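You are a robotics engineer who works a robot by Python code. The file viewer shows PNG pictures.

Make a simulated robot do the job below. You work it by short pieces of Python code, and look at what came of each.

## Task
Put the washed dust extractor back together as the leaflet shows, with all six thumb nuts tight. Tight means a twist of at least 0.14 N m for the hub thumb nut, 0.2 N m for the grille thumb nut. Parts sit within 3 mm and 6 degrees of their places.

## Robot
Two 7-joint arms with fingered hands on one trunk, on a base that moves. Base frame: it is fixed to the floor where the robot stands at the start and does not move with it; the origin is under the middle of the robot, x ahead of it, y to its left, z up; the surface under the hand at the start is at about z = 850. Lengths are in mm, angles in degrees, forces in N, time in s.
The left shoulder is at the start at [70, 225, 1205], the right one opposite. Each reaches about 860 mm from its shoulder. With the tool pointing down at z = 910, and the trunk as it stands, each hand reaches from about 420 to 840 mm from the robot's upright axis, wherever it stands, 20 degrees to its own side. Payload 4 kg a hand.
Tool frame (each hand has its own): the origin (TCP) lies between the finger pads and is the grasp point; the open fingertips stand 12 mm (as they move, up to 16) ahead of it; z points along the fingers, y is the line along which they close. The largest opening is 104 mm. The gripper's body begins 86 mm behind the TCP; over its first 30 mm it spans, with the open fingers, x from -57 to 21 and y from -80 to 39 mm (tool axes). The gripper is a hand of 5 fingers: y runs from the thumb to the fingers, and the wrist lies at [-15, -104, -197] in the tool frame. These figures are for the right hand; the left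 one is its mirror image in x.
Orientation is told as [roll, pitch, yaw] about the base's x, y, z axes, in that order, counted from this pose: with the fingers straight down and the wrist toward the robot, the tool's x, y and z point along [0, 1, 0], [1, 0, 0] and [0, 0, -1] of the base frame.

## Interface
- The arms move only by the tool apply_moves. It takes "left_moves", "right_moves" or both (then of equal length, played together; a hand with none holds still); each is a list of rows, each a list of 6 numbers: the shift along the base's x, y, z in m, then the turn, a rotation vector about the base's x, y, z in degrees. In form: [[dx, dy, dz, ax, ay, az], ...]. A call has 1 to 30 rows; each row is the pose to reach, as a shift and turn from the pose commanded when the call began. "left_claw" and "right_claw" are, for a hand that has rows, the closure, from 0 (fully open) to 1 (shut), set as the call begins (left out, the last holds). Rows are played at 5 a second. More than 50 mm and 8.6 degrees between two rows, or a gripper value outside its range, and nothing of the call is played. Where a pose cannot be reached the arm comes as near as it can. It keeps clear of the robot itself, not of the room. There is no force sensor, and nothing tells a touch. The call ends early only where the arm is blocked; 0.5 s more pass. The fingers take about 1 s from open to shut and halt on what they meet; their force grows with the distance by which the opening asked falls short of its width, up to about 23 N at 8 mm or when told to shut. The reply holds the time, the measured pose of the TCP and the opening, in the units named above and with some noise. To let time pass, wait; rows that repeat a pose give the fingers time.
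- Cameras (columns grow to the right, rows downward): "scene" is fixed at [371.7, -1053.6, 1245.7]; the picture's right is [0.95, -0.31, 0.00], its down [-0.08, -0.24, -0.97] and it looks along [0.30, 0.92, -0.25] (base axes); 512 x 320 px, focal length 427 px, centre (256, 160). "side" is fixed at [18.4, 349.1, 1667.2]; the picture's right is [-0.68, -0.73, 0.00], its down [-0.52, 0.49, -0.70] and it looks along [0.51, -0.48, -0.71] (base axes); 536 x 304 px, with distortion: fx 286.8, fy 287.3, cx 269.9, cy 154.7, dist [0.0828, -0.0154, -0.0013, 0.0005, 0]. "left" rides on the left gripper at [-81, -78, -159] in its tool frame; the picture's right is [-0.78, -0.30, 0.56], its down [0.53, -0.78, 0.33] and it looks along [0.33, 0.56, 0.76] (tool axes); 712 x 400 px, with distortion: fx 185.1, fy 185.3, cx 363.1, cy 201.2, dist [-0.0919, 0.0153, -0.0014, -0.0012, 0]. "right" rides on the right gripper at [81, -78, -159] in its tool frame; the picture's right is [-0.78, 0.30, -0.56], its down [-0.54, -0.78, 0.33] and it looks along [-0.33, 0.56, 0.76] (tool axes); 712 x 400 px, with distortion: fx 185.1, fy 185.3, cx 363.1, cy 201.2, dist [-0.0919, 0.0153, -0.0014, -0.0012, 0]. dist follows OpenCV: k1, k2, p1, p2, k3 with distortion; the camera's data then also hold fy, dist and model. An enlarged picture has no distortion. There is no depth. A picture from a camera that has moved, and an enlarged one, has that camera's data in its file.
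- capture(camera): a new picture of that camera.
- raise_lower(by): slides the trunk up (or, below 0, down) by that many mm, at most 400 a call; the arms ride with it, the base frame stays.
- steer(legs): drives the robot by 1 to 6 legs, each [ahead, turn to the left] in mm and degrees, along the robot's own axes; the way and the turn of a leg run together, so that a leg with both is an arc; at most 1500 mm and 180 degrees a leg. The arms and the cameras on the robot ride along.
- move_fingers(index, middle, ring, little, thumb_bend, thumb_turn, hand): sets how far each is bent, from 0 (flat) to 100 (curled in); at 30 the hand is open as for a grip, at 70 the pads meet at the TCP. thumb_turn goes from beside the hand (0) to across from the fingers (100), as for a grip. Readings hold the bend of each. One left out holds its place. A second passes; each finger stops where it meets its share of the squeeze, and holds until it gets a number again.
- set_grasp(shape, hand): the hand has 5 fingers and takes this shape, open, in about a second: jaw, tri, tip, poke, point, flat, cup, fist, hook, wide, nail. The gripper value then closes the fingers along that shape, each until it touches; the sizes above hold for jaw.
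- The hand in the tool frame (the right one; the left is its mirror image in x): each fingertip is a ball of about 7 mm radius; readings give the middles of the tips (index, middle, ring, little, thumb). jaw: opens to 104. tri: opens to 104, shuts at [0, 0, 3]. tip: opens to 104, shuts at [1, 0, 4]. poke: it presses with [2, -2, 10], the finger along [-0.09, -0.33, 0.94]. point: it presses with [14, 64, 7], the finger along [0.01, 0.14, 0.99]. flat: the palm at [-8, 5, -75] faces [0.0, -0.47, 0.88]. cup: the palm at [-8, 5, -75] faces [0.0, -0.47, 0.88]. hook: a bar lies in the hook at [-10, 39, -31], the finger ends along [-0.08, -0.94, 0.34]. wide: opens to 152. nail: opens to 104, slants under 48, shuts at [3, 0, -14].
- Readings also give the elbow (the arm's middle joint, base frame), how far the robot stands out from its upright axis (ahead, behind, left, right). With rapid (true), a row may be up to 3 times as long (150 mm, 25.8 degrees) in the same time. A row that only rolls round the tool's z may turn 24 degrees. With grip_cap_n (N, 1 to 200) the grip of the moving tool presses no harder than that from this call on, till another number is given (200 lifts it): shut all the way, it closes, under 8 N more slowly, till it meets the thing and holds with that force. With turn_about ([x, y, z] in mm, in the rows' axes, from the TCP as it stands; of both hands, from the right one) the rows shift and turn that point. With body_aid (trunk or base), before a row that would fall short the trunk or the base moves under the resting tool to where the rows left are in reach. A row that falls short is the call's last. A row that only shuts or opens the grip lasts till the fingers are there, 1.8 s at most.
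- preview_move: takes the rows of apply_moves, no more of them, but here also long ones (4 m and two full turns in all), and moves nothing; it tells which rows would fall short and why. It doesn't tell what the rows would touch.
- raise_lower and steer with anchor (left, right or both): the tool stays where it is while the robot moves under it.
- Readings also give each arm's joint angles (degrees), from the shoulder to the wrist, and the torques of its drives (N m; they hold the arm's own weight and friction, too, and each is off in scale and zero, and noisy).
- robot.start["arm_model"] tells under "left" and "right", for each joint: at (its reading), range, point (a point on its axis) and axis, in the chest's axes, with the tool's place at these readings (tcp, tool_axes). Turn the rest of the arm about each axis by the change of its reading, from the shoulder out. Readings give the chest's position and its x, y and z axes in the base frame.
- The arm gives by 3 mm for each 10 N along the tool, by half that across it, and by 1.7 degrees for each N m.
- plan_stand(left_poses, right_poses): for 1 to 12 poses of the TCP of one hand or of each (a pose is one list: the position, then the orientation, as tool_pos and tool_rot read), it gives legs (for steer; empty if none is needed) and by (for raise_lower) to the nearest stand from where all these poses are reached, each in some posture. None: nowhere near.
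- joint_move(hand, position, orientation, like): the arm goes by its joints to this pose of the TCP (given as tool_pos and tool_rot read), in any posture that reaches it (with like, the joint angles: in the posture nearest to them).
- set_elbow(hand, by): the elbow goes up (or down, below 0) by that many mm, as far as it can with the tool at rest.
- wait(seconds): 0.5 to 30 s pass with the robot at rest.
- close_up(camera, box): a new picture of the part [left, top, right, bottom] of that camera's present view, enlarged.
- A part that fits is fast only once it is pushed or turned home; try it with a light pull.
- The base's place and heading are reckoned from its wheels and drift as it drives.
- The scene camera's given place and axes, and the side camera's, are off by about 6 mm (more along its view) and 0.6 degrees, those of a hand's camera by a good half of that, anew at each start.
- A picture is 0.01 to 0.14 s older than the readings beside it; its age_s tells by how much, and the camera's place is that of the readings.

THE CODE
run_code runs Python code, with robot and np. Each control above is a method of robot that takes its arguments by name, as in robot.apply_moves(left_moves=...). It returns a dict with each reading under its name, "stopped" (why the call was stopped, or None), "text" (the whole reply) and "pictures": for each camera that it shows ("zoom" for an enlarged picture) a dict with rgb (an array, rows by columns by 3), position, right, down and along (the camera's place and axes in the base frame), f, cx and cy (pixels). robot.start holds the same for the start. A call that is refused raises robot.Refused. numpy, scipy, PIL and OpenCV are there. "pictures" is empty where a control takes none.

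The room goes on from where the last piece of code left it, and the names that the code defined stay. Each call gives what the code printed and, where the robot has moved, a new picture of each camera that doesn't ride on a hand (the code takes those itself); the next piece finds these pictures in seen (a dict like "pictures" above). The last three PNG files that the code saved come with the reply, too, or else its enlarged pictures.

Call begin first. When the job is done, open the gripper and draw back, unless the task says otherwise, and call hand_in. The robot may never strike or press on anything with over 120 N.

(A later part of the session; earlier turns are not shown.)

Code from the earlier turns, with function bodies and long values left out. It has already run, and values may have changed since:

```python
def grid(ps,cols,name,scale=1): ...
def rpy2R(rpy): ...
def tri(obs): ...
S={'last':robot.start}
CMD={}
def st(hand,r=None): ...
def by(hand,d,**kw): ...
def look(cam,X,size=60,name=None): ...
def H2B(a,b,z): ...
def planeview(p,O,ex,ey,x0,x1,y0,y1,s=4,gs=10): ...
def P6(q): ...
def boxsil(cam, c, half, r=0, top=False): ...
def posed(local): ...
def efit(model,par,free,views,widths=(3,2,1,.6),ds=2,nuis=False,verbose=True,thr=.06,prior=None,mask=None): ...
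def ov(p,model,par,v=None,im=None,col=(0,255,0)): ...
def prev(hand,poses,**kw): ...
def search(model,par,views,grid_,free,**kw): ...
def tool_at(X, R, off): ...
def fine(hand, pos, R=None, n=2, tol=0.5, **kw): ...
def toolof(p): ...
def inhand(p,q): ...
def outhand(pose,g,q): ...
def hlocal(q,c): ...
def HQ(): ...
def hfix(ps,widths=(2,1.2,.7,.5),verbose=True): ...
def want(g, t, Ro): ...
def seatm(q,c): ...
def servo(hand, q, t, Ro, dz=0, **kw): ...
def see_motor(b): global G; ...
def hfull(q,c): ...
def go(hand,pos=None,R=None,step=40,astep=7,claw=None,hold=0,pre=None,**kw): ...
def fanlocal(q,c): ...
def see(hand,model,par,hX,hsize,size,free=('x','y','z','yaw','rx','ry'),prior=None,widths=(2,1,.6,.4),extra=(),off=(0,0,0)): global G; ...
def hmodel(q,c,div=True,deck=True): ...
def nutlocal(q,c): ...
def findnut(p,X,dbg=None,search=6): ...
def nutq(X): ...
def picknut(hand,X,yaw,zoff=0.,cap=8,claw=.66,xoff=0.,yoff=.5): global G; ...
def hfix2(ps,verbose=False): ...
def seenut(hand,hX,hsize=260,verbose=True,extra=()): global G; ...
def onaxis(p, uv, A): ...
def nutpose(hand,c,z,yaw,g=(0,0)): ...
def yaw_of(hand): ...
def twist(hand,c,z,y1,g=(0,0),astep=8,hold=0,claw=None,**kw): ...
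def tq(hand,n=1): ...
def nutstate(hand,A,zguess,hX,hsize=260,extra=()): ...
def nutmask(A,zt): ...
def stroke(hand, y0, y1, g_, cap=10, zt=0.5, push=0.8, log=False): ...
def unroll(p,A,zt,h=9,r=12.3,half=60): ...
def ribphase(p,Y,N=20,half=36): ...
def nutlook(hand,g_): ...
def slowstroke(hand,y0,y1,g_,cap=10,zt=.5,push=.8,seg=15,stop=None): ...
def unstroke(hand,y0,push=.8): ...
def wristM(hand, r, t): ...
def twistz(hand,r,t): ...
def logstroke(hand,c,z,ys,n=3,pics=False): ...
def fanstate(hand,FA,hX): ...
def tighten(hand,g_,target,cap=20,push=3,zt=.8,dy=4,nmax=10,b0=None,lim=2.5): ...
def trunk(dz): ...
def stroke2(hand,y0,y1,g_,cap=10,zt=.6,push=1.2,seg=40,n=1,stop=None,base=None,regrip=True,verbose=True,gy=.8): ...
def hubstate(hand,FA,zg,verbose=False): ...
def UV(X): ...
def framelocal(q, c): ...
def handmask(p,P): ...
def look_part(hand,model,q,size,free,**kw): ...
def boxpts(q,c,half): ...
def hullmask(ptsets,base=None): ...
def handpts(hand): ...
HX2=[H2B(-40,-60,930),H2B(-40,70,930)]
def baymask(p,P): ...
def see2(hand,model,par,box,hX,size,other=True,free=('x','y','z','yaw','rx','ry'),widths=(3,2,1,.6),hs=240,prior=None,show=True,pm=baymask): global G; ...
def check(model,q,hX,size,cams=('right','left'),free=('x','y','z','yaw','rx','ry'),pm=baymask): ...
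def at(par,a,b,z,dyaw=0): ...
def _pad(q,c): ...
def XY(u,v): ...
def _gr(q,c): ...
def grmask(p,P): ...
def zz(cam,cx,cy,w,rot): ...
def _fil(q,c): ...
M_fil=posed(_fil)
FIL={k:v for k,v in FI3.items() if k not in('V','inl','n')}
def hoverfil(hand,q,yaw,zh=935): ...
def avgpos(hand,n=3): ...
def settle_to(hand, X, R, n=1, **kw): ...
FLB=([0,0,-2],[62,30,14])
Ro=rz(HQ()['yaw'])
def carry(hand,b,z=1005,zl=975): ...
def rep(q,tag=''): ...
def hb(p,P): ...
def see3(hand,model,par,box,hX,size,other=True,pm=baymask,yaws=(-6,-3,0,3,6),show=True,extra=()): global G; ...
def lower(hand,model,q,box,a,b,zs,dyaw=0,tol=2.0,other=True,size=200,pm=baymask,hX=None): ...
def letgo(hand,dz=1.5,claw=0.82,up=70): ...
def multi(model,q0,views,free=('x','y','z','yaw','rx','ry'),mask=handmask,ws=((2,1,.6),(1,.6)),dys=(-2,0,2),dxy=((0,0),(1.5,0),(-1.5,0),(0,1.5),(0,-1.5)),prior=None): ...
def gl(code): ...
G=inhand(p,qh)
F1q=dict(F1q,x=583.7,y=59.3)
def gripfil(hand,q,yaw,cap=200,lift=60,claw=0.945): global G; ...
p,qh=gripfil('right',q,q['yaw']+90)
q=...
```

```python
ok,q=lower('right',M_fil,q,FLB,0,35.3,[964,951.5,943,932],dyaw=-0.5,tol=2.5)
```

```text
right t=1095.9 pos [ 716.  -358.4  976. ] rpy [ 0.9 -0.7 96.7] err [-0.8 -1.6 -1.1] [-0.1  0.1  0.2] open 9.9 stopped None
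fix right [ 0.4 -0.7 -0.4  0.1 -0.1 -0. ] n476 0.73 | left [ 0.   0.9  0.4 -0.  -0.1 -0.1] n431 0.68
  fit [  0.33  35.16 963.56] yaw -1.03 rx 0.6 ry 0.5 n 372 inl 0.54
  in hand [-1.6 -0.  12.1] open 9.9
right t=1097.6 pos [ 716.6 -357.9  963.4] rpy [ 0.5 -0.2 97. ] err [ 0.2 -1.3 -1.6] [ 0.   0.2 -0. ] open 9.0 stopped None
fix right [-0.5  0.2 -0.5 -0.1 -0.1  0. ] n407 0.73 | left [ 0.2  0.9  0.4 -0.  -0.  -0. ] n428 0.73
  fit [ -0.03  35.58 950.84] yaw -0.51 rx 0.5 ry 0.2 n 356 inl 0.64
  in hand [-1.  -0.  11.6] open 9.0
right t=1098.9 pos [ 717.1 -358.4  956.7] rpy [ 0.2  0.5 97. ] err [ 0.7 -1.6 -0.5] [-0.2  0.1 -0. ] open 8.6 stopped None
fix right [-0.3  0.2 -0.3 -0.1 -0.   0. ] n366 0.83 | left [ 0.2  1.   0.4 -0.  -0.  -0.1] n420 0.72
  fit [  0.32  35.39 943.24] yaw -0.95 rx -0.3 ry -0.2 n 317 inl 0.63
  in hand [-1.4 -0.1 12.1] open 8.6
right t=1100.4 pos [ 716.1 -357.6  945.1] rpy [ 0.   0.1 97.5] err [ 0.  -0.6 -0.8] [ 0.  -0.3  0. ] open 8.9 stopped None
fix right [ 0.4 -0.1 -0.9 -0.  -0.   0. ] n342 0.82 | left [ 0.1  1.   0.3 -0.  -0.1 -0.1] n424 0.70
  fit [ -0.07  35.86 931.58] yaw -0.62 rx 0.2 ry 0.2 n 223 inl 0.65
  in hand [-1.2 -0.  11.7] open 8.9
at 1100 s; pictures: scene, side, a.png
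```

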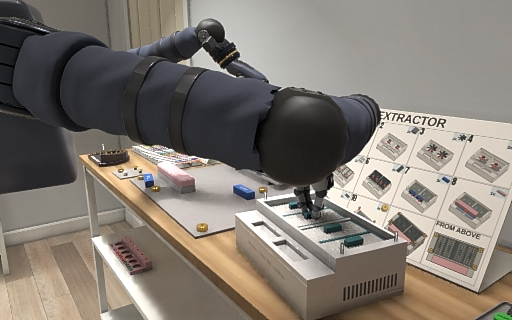

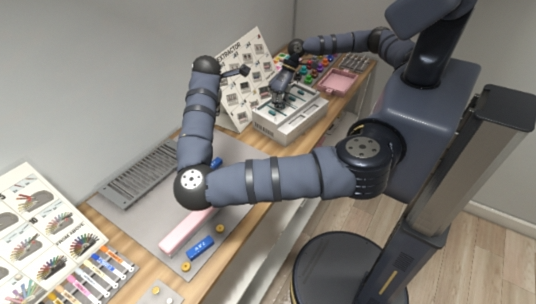

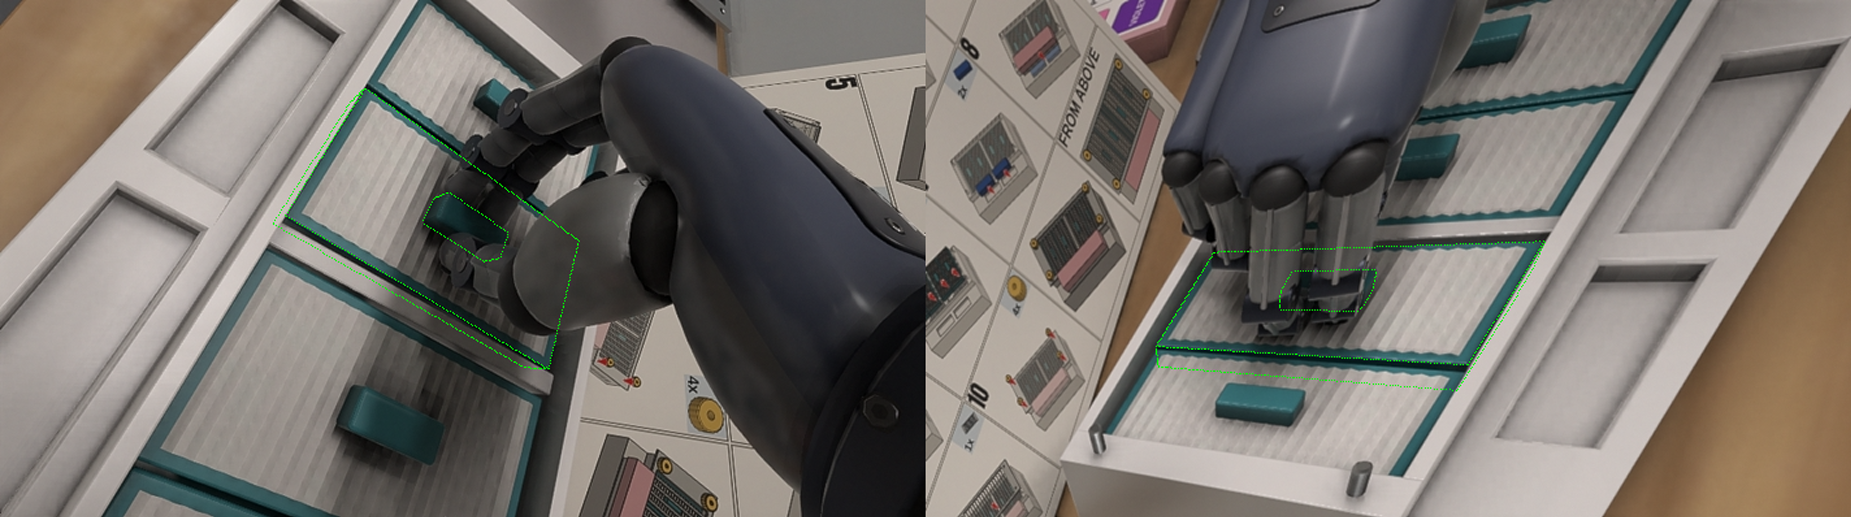

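```python
st('right')
letgo('right',dz=1.2)
go('right',[700,-560,1080],[0,0,40],check=False,hold=1)
go('left',[700,-170,1070],[0,0,-40],check=False,hold=1)
for b_ in (97.3,35.3,-35.1,-96.7):
    r=check(M_fil,at(FIL,0,b_,930.8),HX2,200)
```

```text
right t=1100.4 pos [ 716.1 -357.6  945.1] rpy [ 0.   0.1 97.5] err [ 0.  -0.6 -0.8] [ 0.  -0.3  0. ] open 8.9 stopped None
right t=1101.1 pos [ 716.7 -358.6  943.7] rpy [ 0.   0.1 97.5] err [ 0.6 -1.6 -1. ] [ 0.  -0.3  0. ] open 8.9 stopped None
right t=1102.9 pos [ 716.8 -358.4  943.8] rpy [ 0.   0.1 97.5] err [ 0.7 -1.4 -0.9] [ 0.  -0.3  0. ] open 18.3 stopped None
[ -0.3   97.27 930.96] yaw -1.15 rx 0.2 ry -0.1 n 260 inl 0.83
[  0.25  35.45 931.03] yaw -1.17 rx -0.0 ry 0.0 n 287 inl 0.75
[ -0.2  -35.14 930.92] yaw -0.47 rx 0.1 ry -0.0 n 260 inl 0.77
[  0.17 -96.6  930.74] yaw -0.99 rx -0.3 ry 0.0 n 296 inl 0.70
at 1109 s; pictures: scene, side, a.png
```

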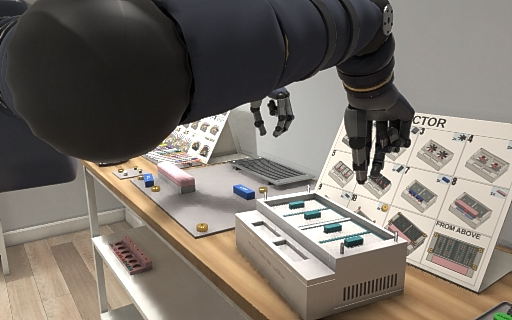

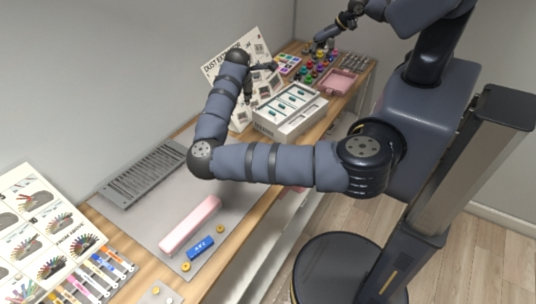

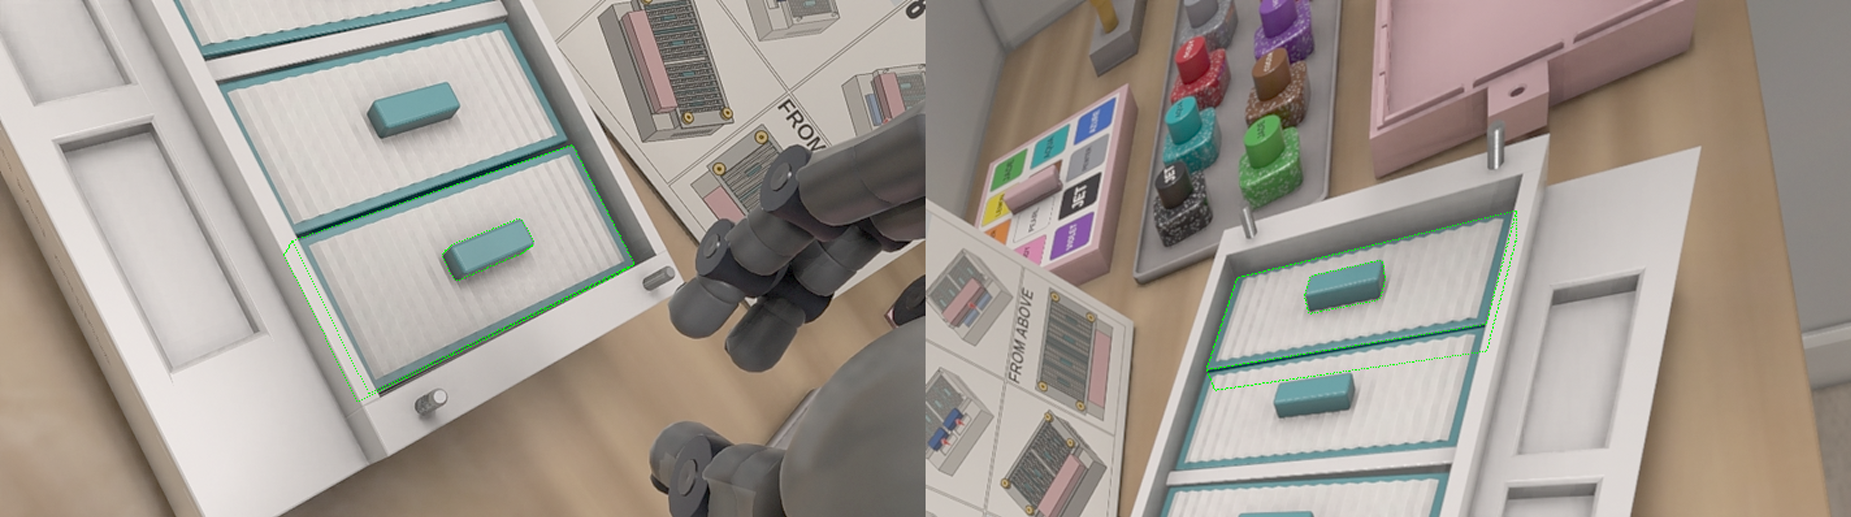

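```python
DK=[look('right',H2B(-94.6,0,921),200),look('left',H2B(-94.6,0,921),200)]
BV=[look('left',[700,18,870],130)]
go('left',[720,60,1000],[0,0,-30],check=False,hold=1); BV.append(look('left',[700,18,870],130))
go('left',[700,130,980],[0,0,20],check=False,hold=1); BV.append(look('left',[700,18,870],130))
BV.append(look('right',[700,18,870],130))
grid([v for v in BV if v is not None],2,'a.png',1); grid(DK,2,'b.png',1.3)
print([v is None for v in BV])
```

```text
[False, False, False, False]
at 1113 s; pictures: scene, side, a.png, b.png
```

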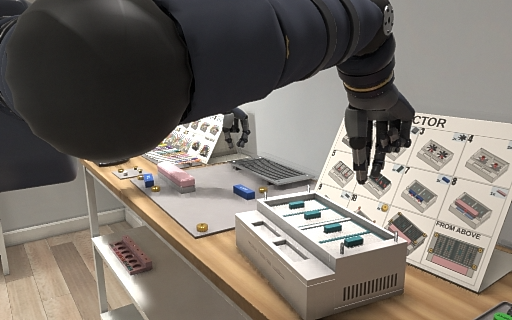

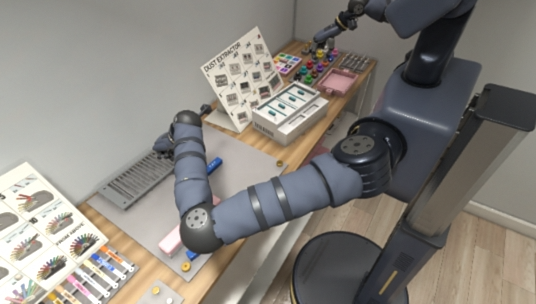

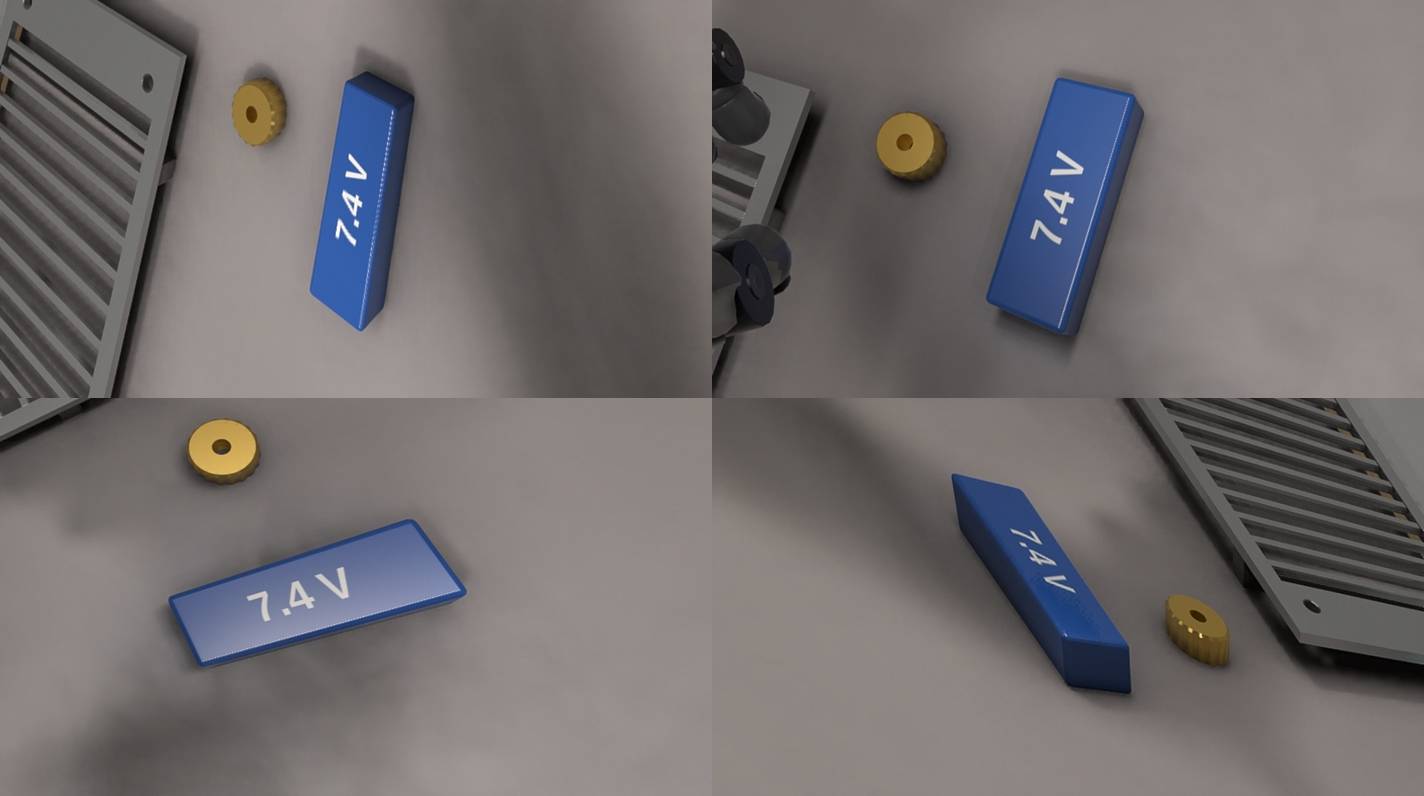

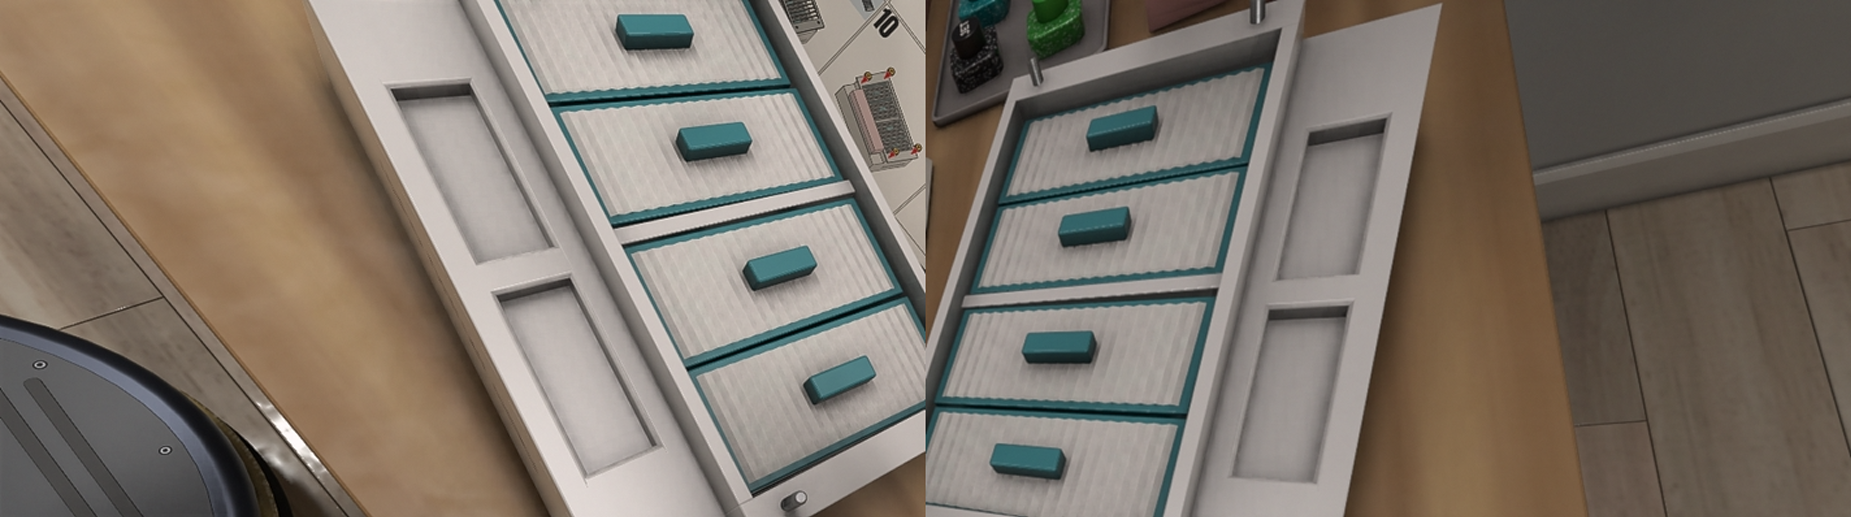

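```python
def _bat(q,c): return boxsil(c,[0,0,-q['h']/2],[q['la'],q['lb'],q['h']/2],q['r'],top=False)
M_bat=posed(_bat)
Xa,_=tri([(BV[1],(1059-712,78)),(BV[2],(414,519-398))]); Xb,_=tri([(BV[1],(1066-712,334)),(BV[2],(201,666-398))]); print(Xa,Xb)
cc=(Xa+Xb)/2
q=dict(x=cc[0],y=cc[1],z=cc[2],yaw=13,la=13,lb=38,h=cc[2]-858.3,r=1.5)
q=efit(M_bat,q,['x','y','z','yaw','la','lb'],BV,widths=(4,3,2,1))
q=efit(M_bat,q,['x','y','z','yaw','la','lb','h'],BV,widths=(1.5,1,.6),nuis=True)
BAT={k:v for k,v in q.items() if k not in('V','inl','n')}
grid([ov(p,M_bat,q) for p in BV],2,'a.png',1)
ea=H2B(1,0,0)-H2B(0,0,0); eb=H2B(0,1,0)-H2B(0,0,0)
ims=[planeview(p,H2B(0,0,920.9),-eb,ea,-110,110,-125,-60,s=6,gs=10) for p in DK]
grid(ims,1,'b.png',1)
```

```text
[712.85738517 -16.11709334 873.75526965] [670.02699294  56.49392083 870.77663968]
{'x': 691.52, 'y': 20.4, 'z': 872.83, 'yaw': 13.28, 'la': 13.95, 'lb': 39.51} n 320 med 0.29 inl 0.46
{'x': 690.48, 'y': 20.22, 'z': 879.32, 'yaw': 13.22, 'la': 12.93, 'lb': 38.55, 'h': 21.07} n 370 med 0.062 inl 0.91
at 1113 s; pictures: a.png, b.png
```

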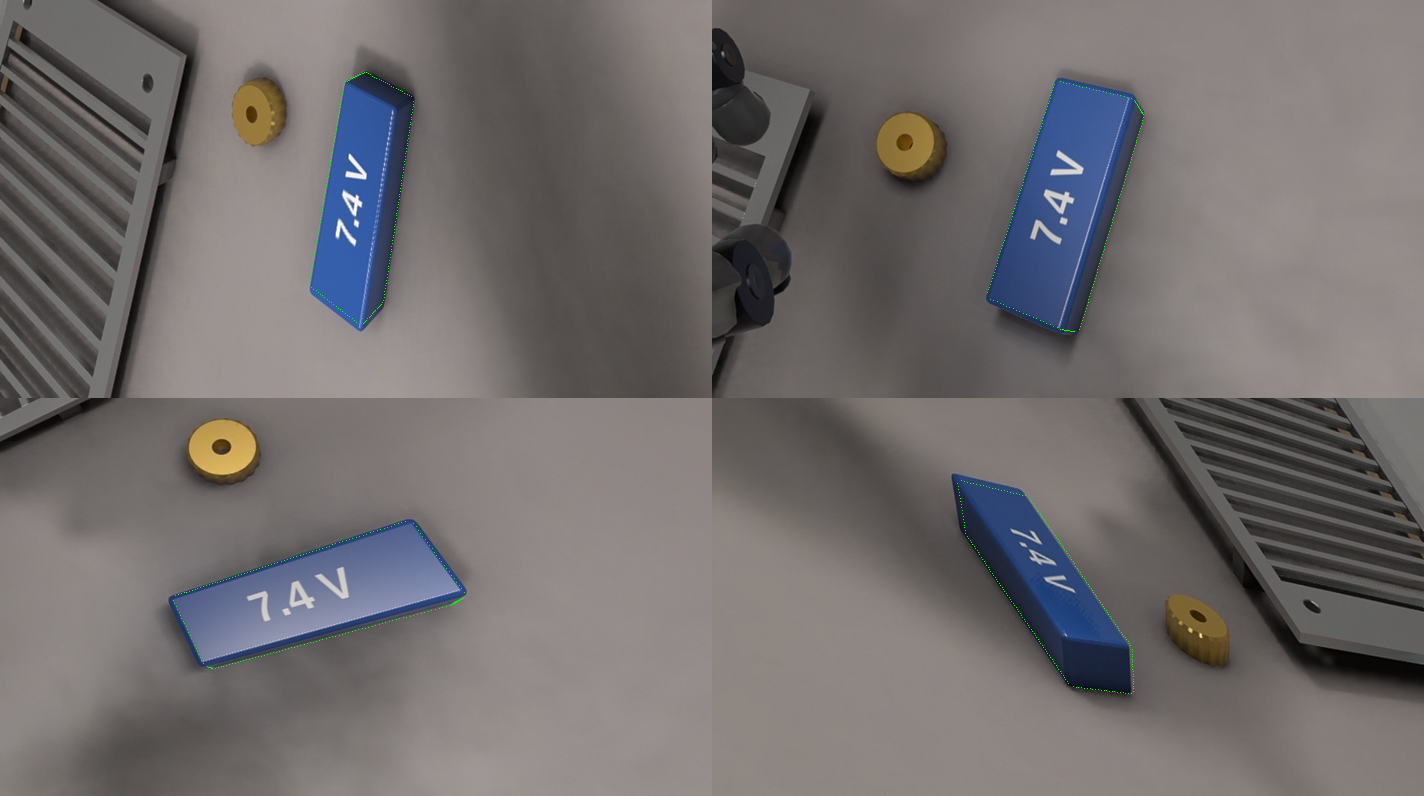

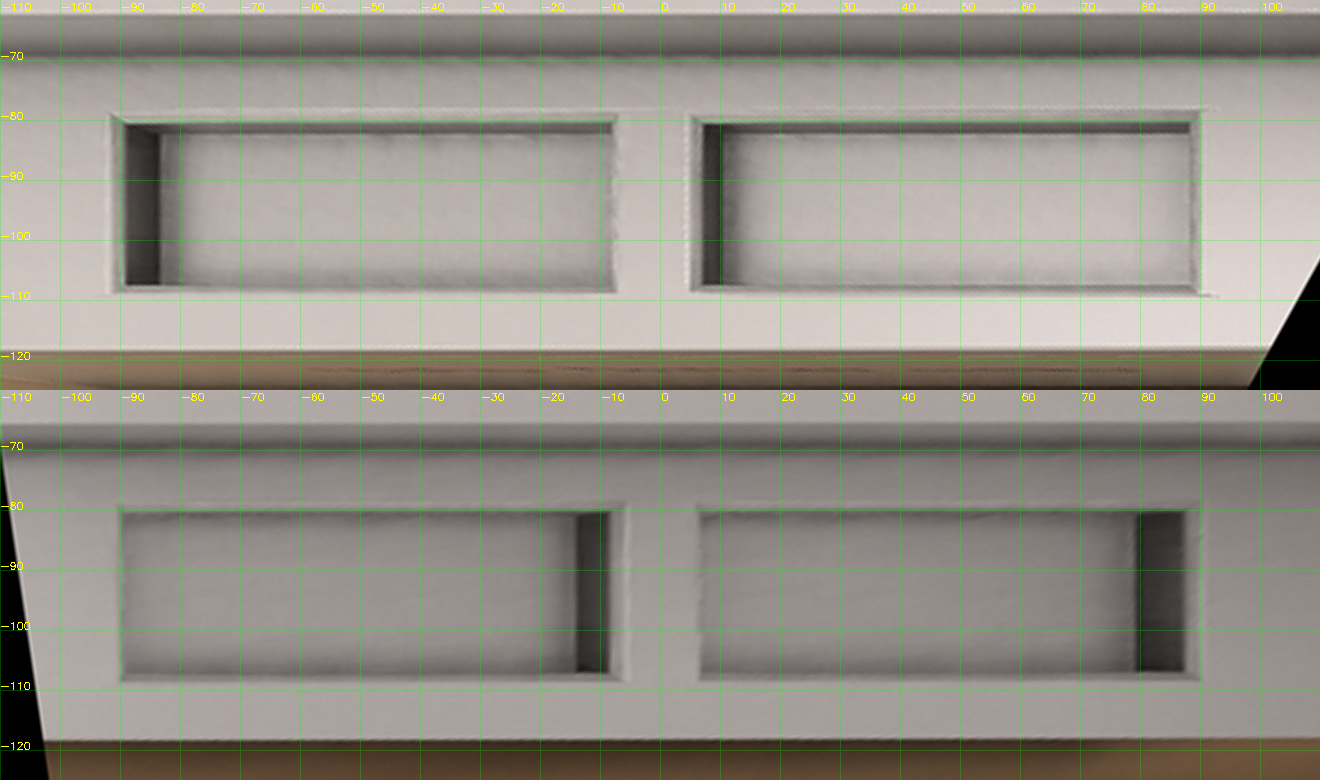

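```python
go('left',[660,250,1050],[0,0,15],check=False); go('left',[600,380,1080],[0,0,10],check=False)
yb=BAT['yaw']+90
r=prev('right',[(np.array([660,-400,1060.]),rpy2R([0,0,80])),(np.array([BAT['x'],BAT['y'],1010.]),rpy2R([0,0,yb])),(np.array([BAT['x'],BAT['y'],878.]),rpy2R([0,0,yb]))])
go('right',[660,-400,1060],[0,0,80],claw=0.1,check=False); go('right',[BAT['x'],BAT['y'],1010],[0,0,yb],check=False)
go('right',[BAT['x'],BAT['y'],925],[0,0,yb],check=False,hold=2); st('right'); print(S['last']['right_fingertips'])
p=look('right',[BAT['x'],BAT['y'],870],150)
q=multi(M_bat,BAT,[p],free=('x','y','yaw'),dys=(0,))
grid([ov(p,M_bat,q),look('scene',[q['x'],q['y'],900],200)],2,'a.png',1.2)
```

```text
right every row is in reach
right fingertips at the last pose, as now bent (base frame): [[678.0, 33.0, 873.0], [695.0, 38.0, 873.0], [716.0, 18.0, 932.0], [727.0, 20.0, 939.0], [694.0, 3.0, 874.0]]
right t=1122.2 pos [691.9  18.  923.6] rpy [  0.1   0.  103.1] err [ 1.4 -2.2 -1.4] [-0.   0.1 -0.1] open 95.3 stopped None
[[9.0, 54.4, 3.6], [-8.9, 53.6, 4.5], [-24.2, -7.4, -55.7], [-36.6, -8.1, -62.0], [-0.6, -55.1, 3.5]]
{'x': 690.67, 'y': 21.37, 'yaw': 13.36} 98 0.66
at 1122 s; pictures: scene, side, a.png
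```

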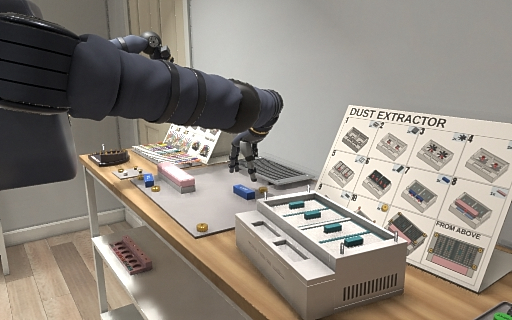

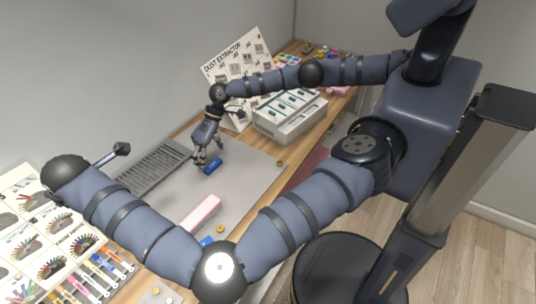

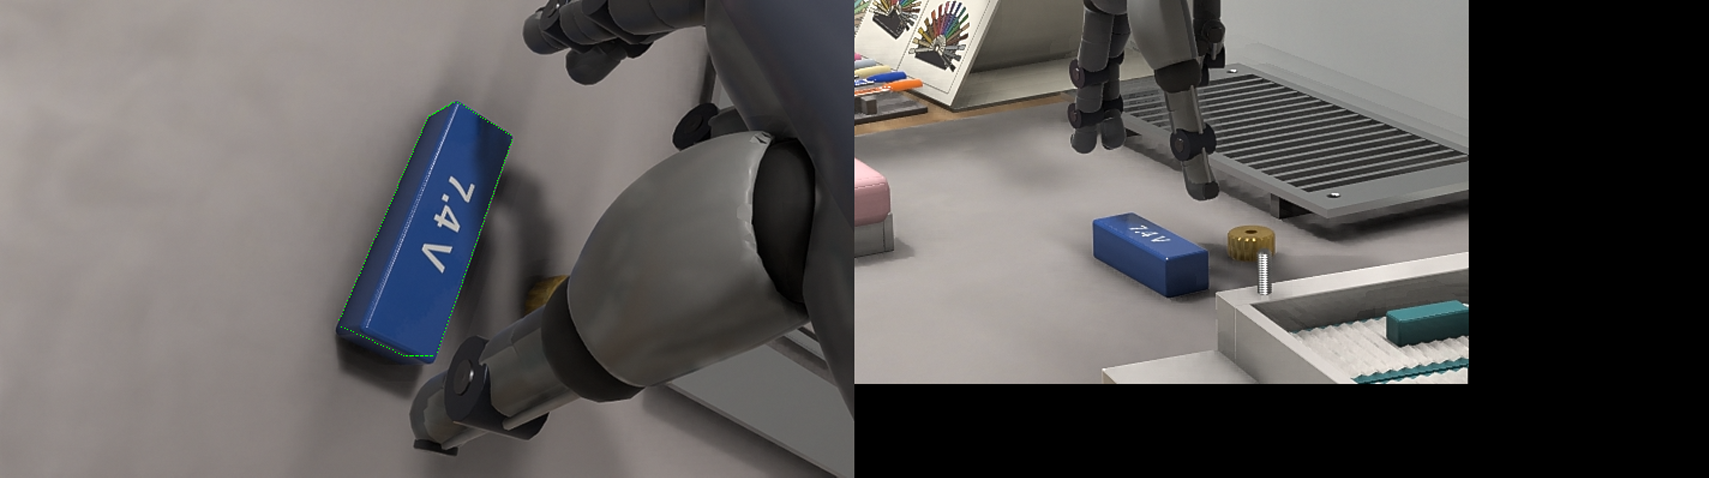

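```python
for lb in (39.2,39.8):
    q=efit(M_bat,dict(BAT,lb=lb,y=BAT['y']-0.3),['x','y','z','yaw','la','lb','h'],BV+[p],widths=(1.5,1,.6,.4),nuis=True,mask=handmask)
grid([ov(v,M_bat,q,v=q['V'][i]) for i,v in enumerate(BV+[p])],2,'a.png',1.2)
```

```text
{'x': 690.23, 'y': 19.7, 'z': 881.18, 'yaw': 13.28, 'la': 12.81, 'lb': 38.88, 'h': 21.39} n 464 med 0.052 inl 0.9
{'x': 690.5, 'y': 20.42, 'z': 879.89, 'yaw': 13.26, 'la': 12.81, 'lb': 39.83, 'h': 21.58} n 486 med 0.028 inl 0.86
at 1122 s; pictures: a.png
```

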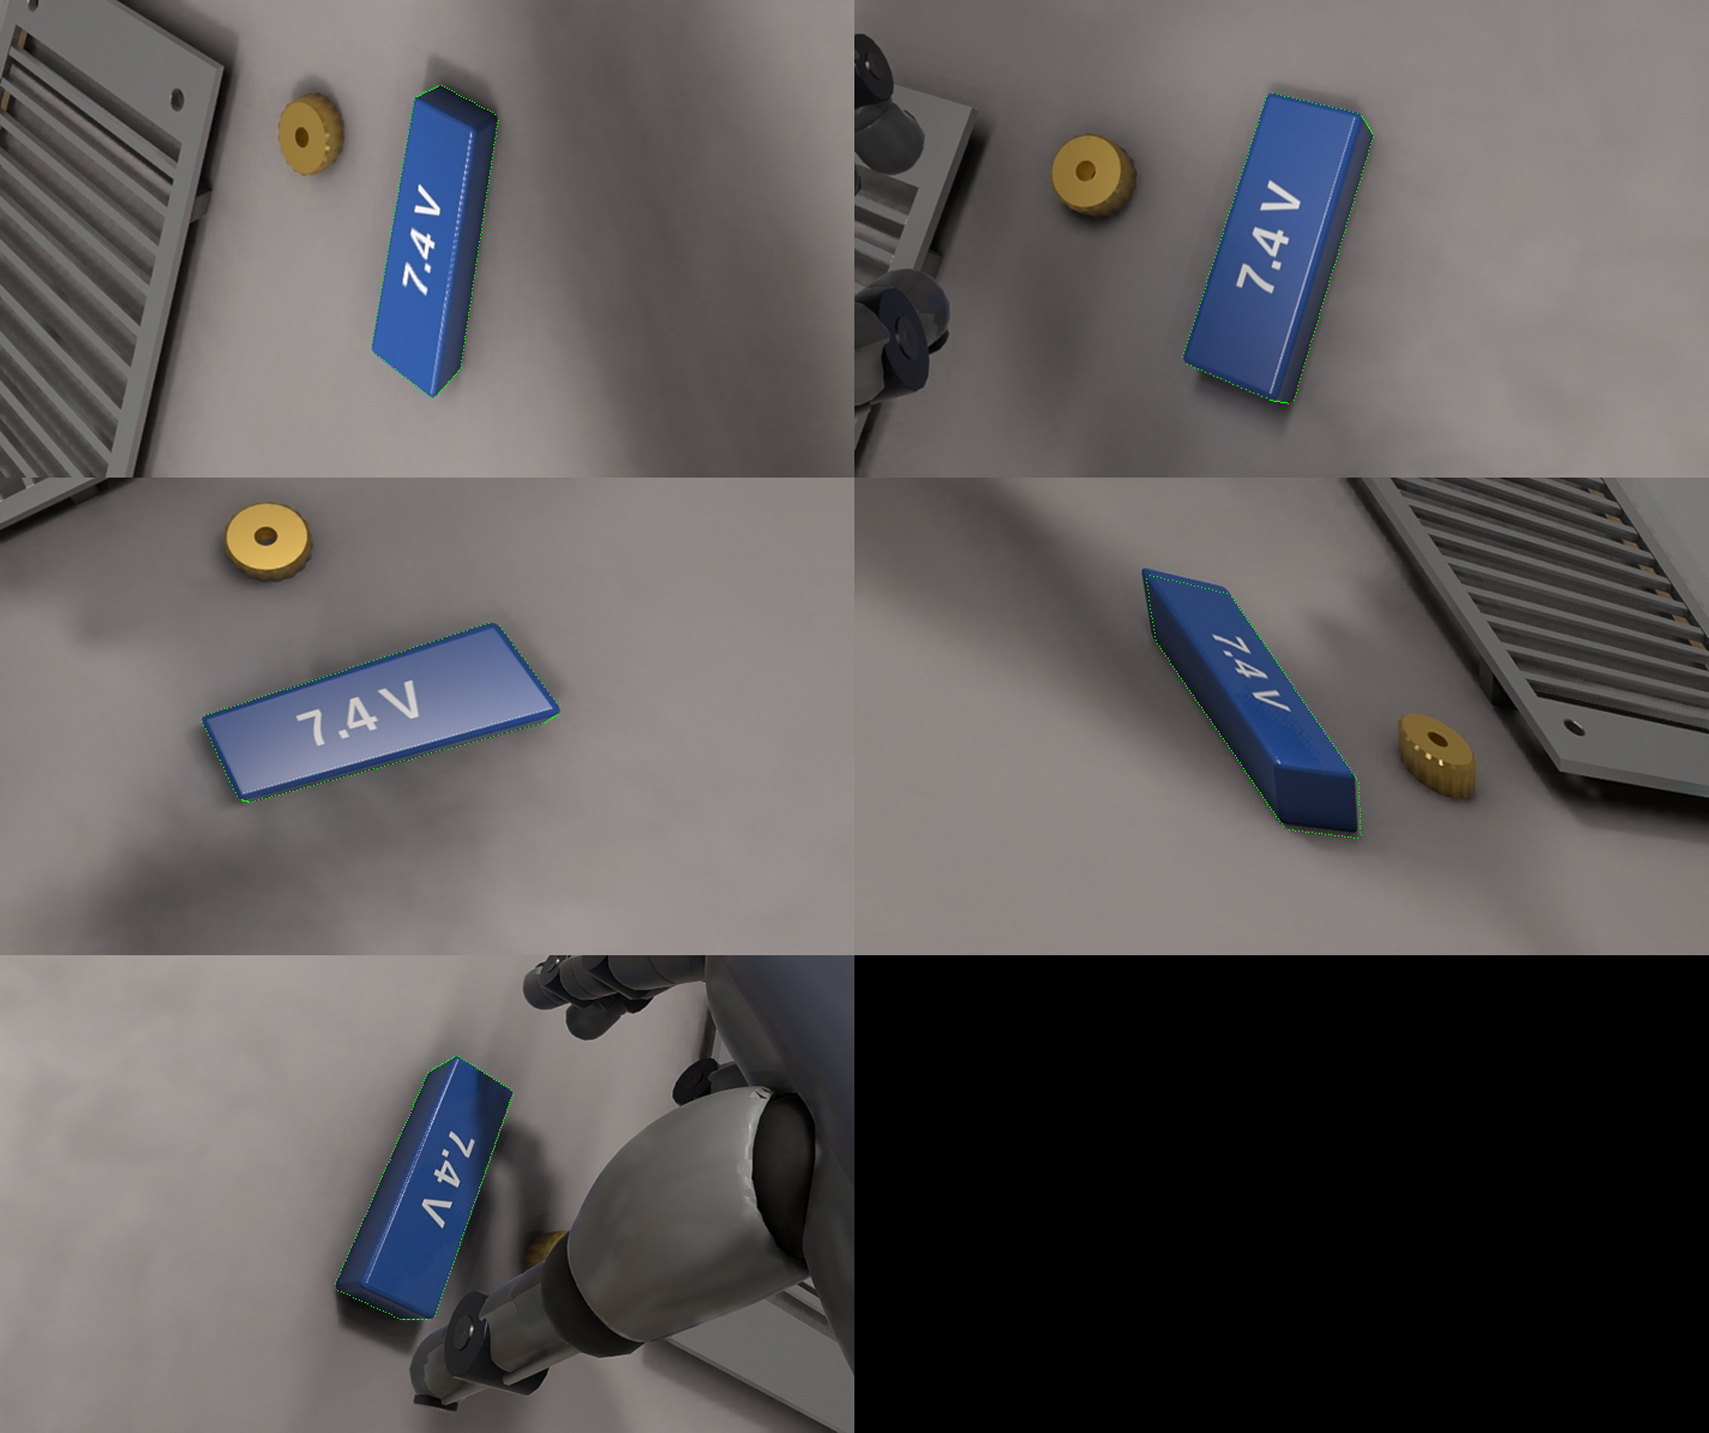

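```python
BAT={k:v for k,v in q.items() if k not in('V','inl','n')}; BAT.update(z=880.0,h=21.7,la=12.85,lb=39.9)
def gripbat(hand,q,yaw,claw,zt=878.6,lift=60):
    global G
    X=np.array([q['x'],q['y'],zt]); R=[0,0,yaw]
    go(hand,X+[0,0,20],R,step=15,hold=1,check=False)
    settle_to(hand,X,R,step=6); st(hand)
    go(hand,CMD[hand][0],R,claw=claw,hold=3,grip_cap_n=200,check=False); st(hand); print(S['last'][hand+'_fingertips'])
    go(hand,CMD[hand][0]+[0,0,16],R,step=6,check=False); go(hand,CMD[hand][0]+[0,0,lift-16],R,step=15,hold=1,check=False); st(hand)
    p=look(hand,[q['x'],q['y'],870+lift],140)
    q2=multi(M_bat,dict(q,z=q['z']+lift-.5,rx=0,ry=0),[p])
    G=inhand(p,q2); print(np.round(G[0],1))
    return p,q2
q=multi(M_bat,BAT,[p],free=('x','y','yaw'),dys=(0,))
p,qh=gripbat('right',q,q['yaw']+90,0.30)
grid([ov(p,M_bat,qh),look('scene',[q['x'],q['y'],930],160)],2,'a.png',1.2)
```

```text
{'x': 690.93, 'y': 20.04, 'yaw': 13.38} 100 0.78
right t=1125.4 pos [691.1  20.1 879.2] rpy [  0.1   0.  103.5] err [ 0.2 -1.1 -1.3] [-0.   0.1  0.1] open 95.3 stopped None
right t=1127.1 pos [691.2  20.  879.1] rpy [  0.1   0.  103.5] err [ 0.3 -1.2 -1.4] [-0.   0.1  0.1] open 85.2 stopped None
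[[7.3, 45.7, 5.1], [-9.2, 45.1, 3.9], [-24.0, -8.0, -63.0], [-36.6, -7.0, -69.2], [0.9, -44.3, 4.4]]
right t=1129.1 pos [691.5  19.1 940.3] rpy [  0.    0.1 103.5] err [ 0.6 -2.1 -0.2] [-0.1 -0.   0.1] open 85.0 stopped None
{'x': 689.2, 'y': 21.23, 'z': 941.59, 'yaw': 12.39, 'rx': -1.09, 'ry': -1.9} 81 0.93
[ 1.3  1.7 -1.7]
at 1129 s; pictures: scene, side, a.png
```

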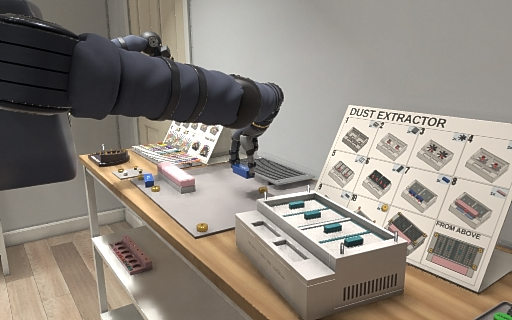

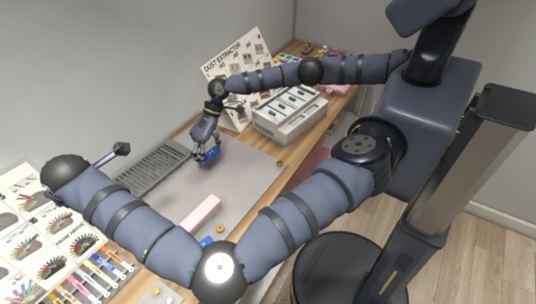

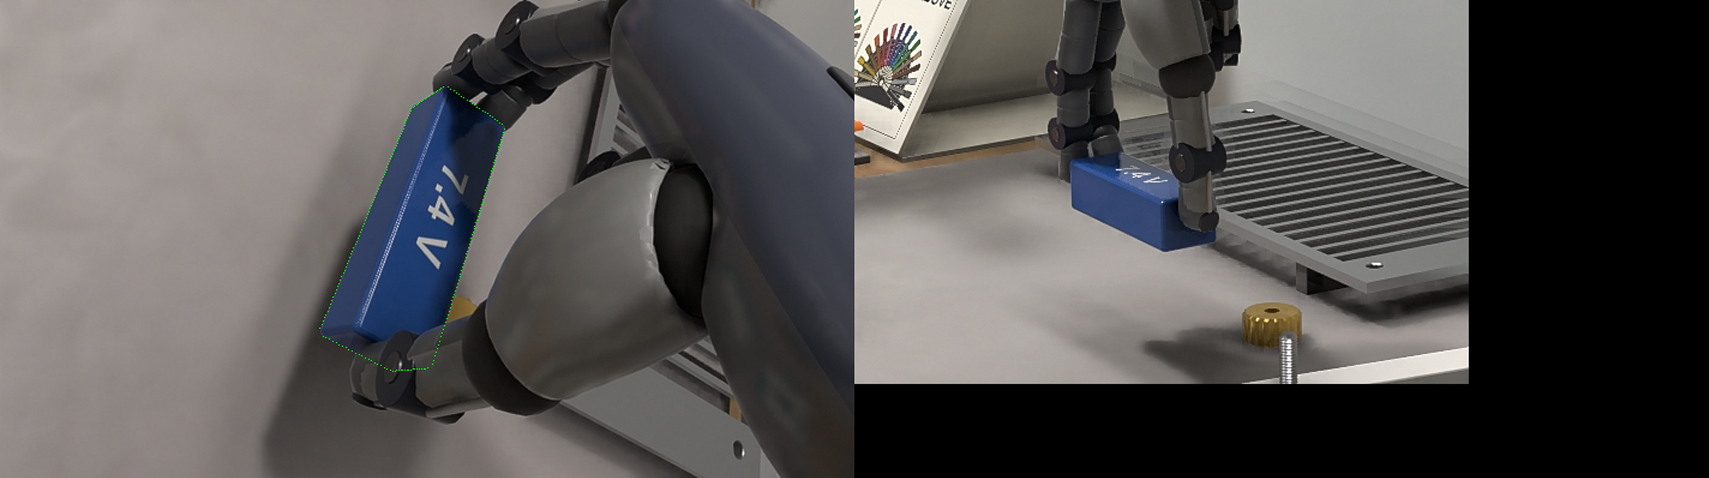

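```python
def deckmask(p,P):
    return np.asarray(P)[:,2]>921.3
BB=([0,0,-11],[13,40,11])
def carry2(hand,a,b,z,zl):
    pos,Rw=want(G,H2B(a,b,z),Ro)
    c_=CMD[hand][0].copy(); c_[2]=pos[2]
    go(hand,c_,CMD[hand][1],step=25,check=False)
    go(hand,pos,Rw,step=30,astep=5,check=False)
    pos,Rw=want(G,H2B(a,b,zl),Ro)
    go(hand,pos,Rw,step=12,hold=1,check=False); st(hand)
pos,Rw=want(G,H2B(-94,47.9,935),Ro); pos2,_=want(G,H2B(-94,-47.9,935),Ro); r=prev('right',[(pos+[0,0,70],Rw),(pos,Rw),(pos2,Rw)])
carry2('right',-96,47.9,1005,960)
go('left',[660,150,1080],[0,0,-10],check=False); go('left',[660,-60,1060],[0,0,-25],check=False,hold=1)
vs,q=see3('right',M_bat,qh,BB,HX2,130,pm=deckmask,yaws=(-2,0,2))
```

```text
right every row is in reach
right fingertips at the last pose, as now bent (base frame): [[620.0, -409.0, 928.0], [637.0, -408.0, 929.0], [661.0, -456.0, 997.0], [674.0, -456.0, 1002.0], [639.0, -497.0, 928.0]]
right t=1134.6 pos [ 622.8 -359.6  957.5] rpy [ 2.2 -1.  96.7] err [ 0.5 -2.1 -0.7] [-0.   0.2 -0. ] open 85.0 stopped None
fix right [-0.3 -0.1 -0.4 -0.   0.   0. ] n225 0.73 | left [-0.7  0.3  0.5  0.   0.1 -0. ] n429 0.55
  fit [-95.63  45.34 958.38] yaw 0.24 rx 0.1 ry 2.2 n 169 inl 0.59
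  in hand [ 0.5  1.1 -1.8] open 82.8
at 1138 s; pictures: scene, side, a.png
```

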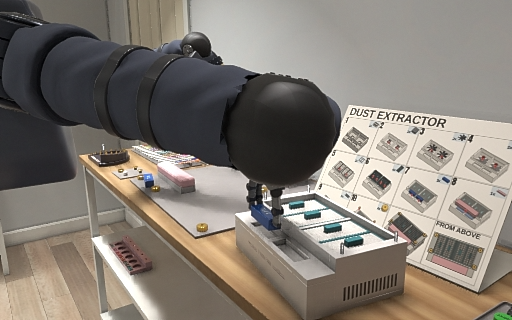

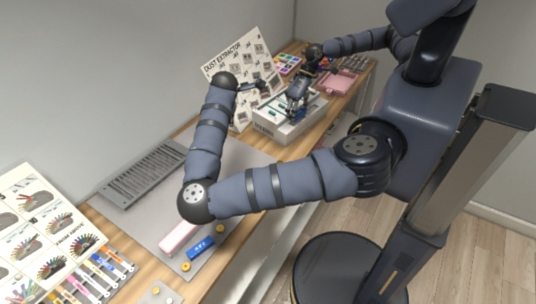

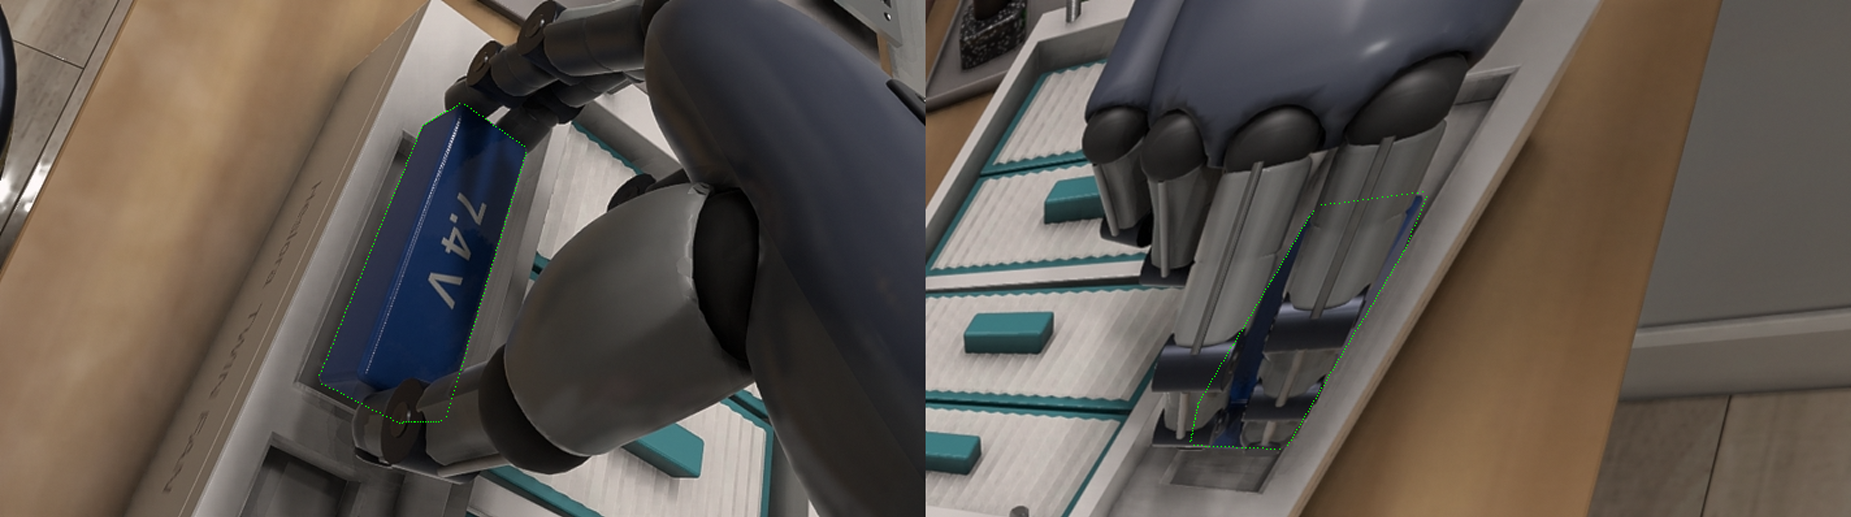

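```python
r=prev('left',[(np.array([540,-120,1040.]),rpy2R([0,0,-45])),(np.array([510,-190,1010.]),rpy2R([0,0,-55]))])
go('left',[540,-120,1040],[0,0,-45],check=False); go('left',[510,-190,1010],[0,0,-55],check=False,hold=1); st('left')
vs,q=see3('right',M_bat,q,BB,HX2,130,pm=deckmask,yaws=(-2,0,2),extra=[dict(ry=-2)])
```

```text
left every row is in reach
left fingertips at the last pose, as now bent (base frame): [[512.0, -208.0, 1008.0], [527.0, -198.0, 1008.0], [527.0, -170.0, 1067.0], [535.0, -163.0, 1073.0], [500.0, -176.0, 1008.0]]
left t=1140.9 pos [ 508.9 -190.7 1010.2] rpy [ -0.1   0.  -55.3] err [-1.1 -0.7  0.2] [-0.1  0.1 -0.3] open 19.9 stopped None
fix right [-0.4 -0.1 -0.4 -0.   0.  -0. ] n202 0.79 | left [-0.4  0.2 -0.3  0.1  0.1 -0. ] n153 0.72
  fit [-95.13  45.3  957.21] yaw 0.98 rx 1.2 ry 2.3 n 177 inl 0.66
  in hand [ 0.1  1.2 -0.7] open 83.9
at 1141 s; pictures: scene, side, a.png
```

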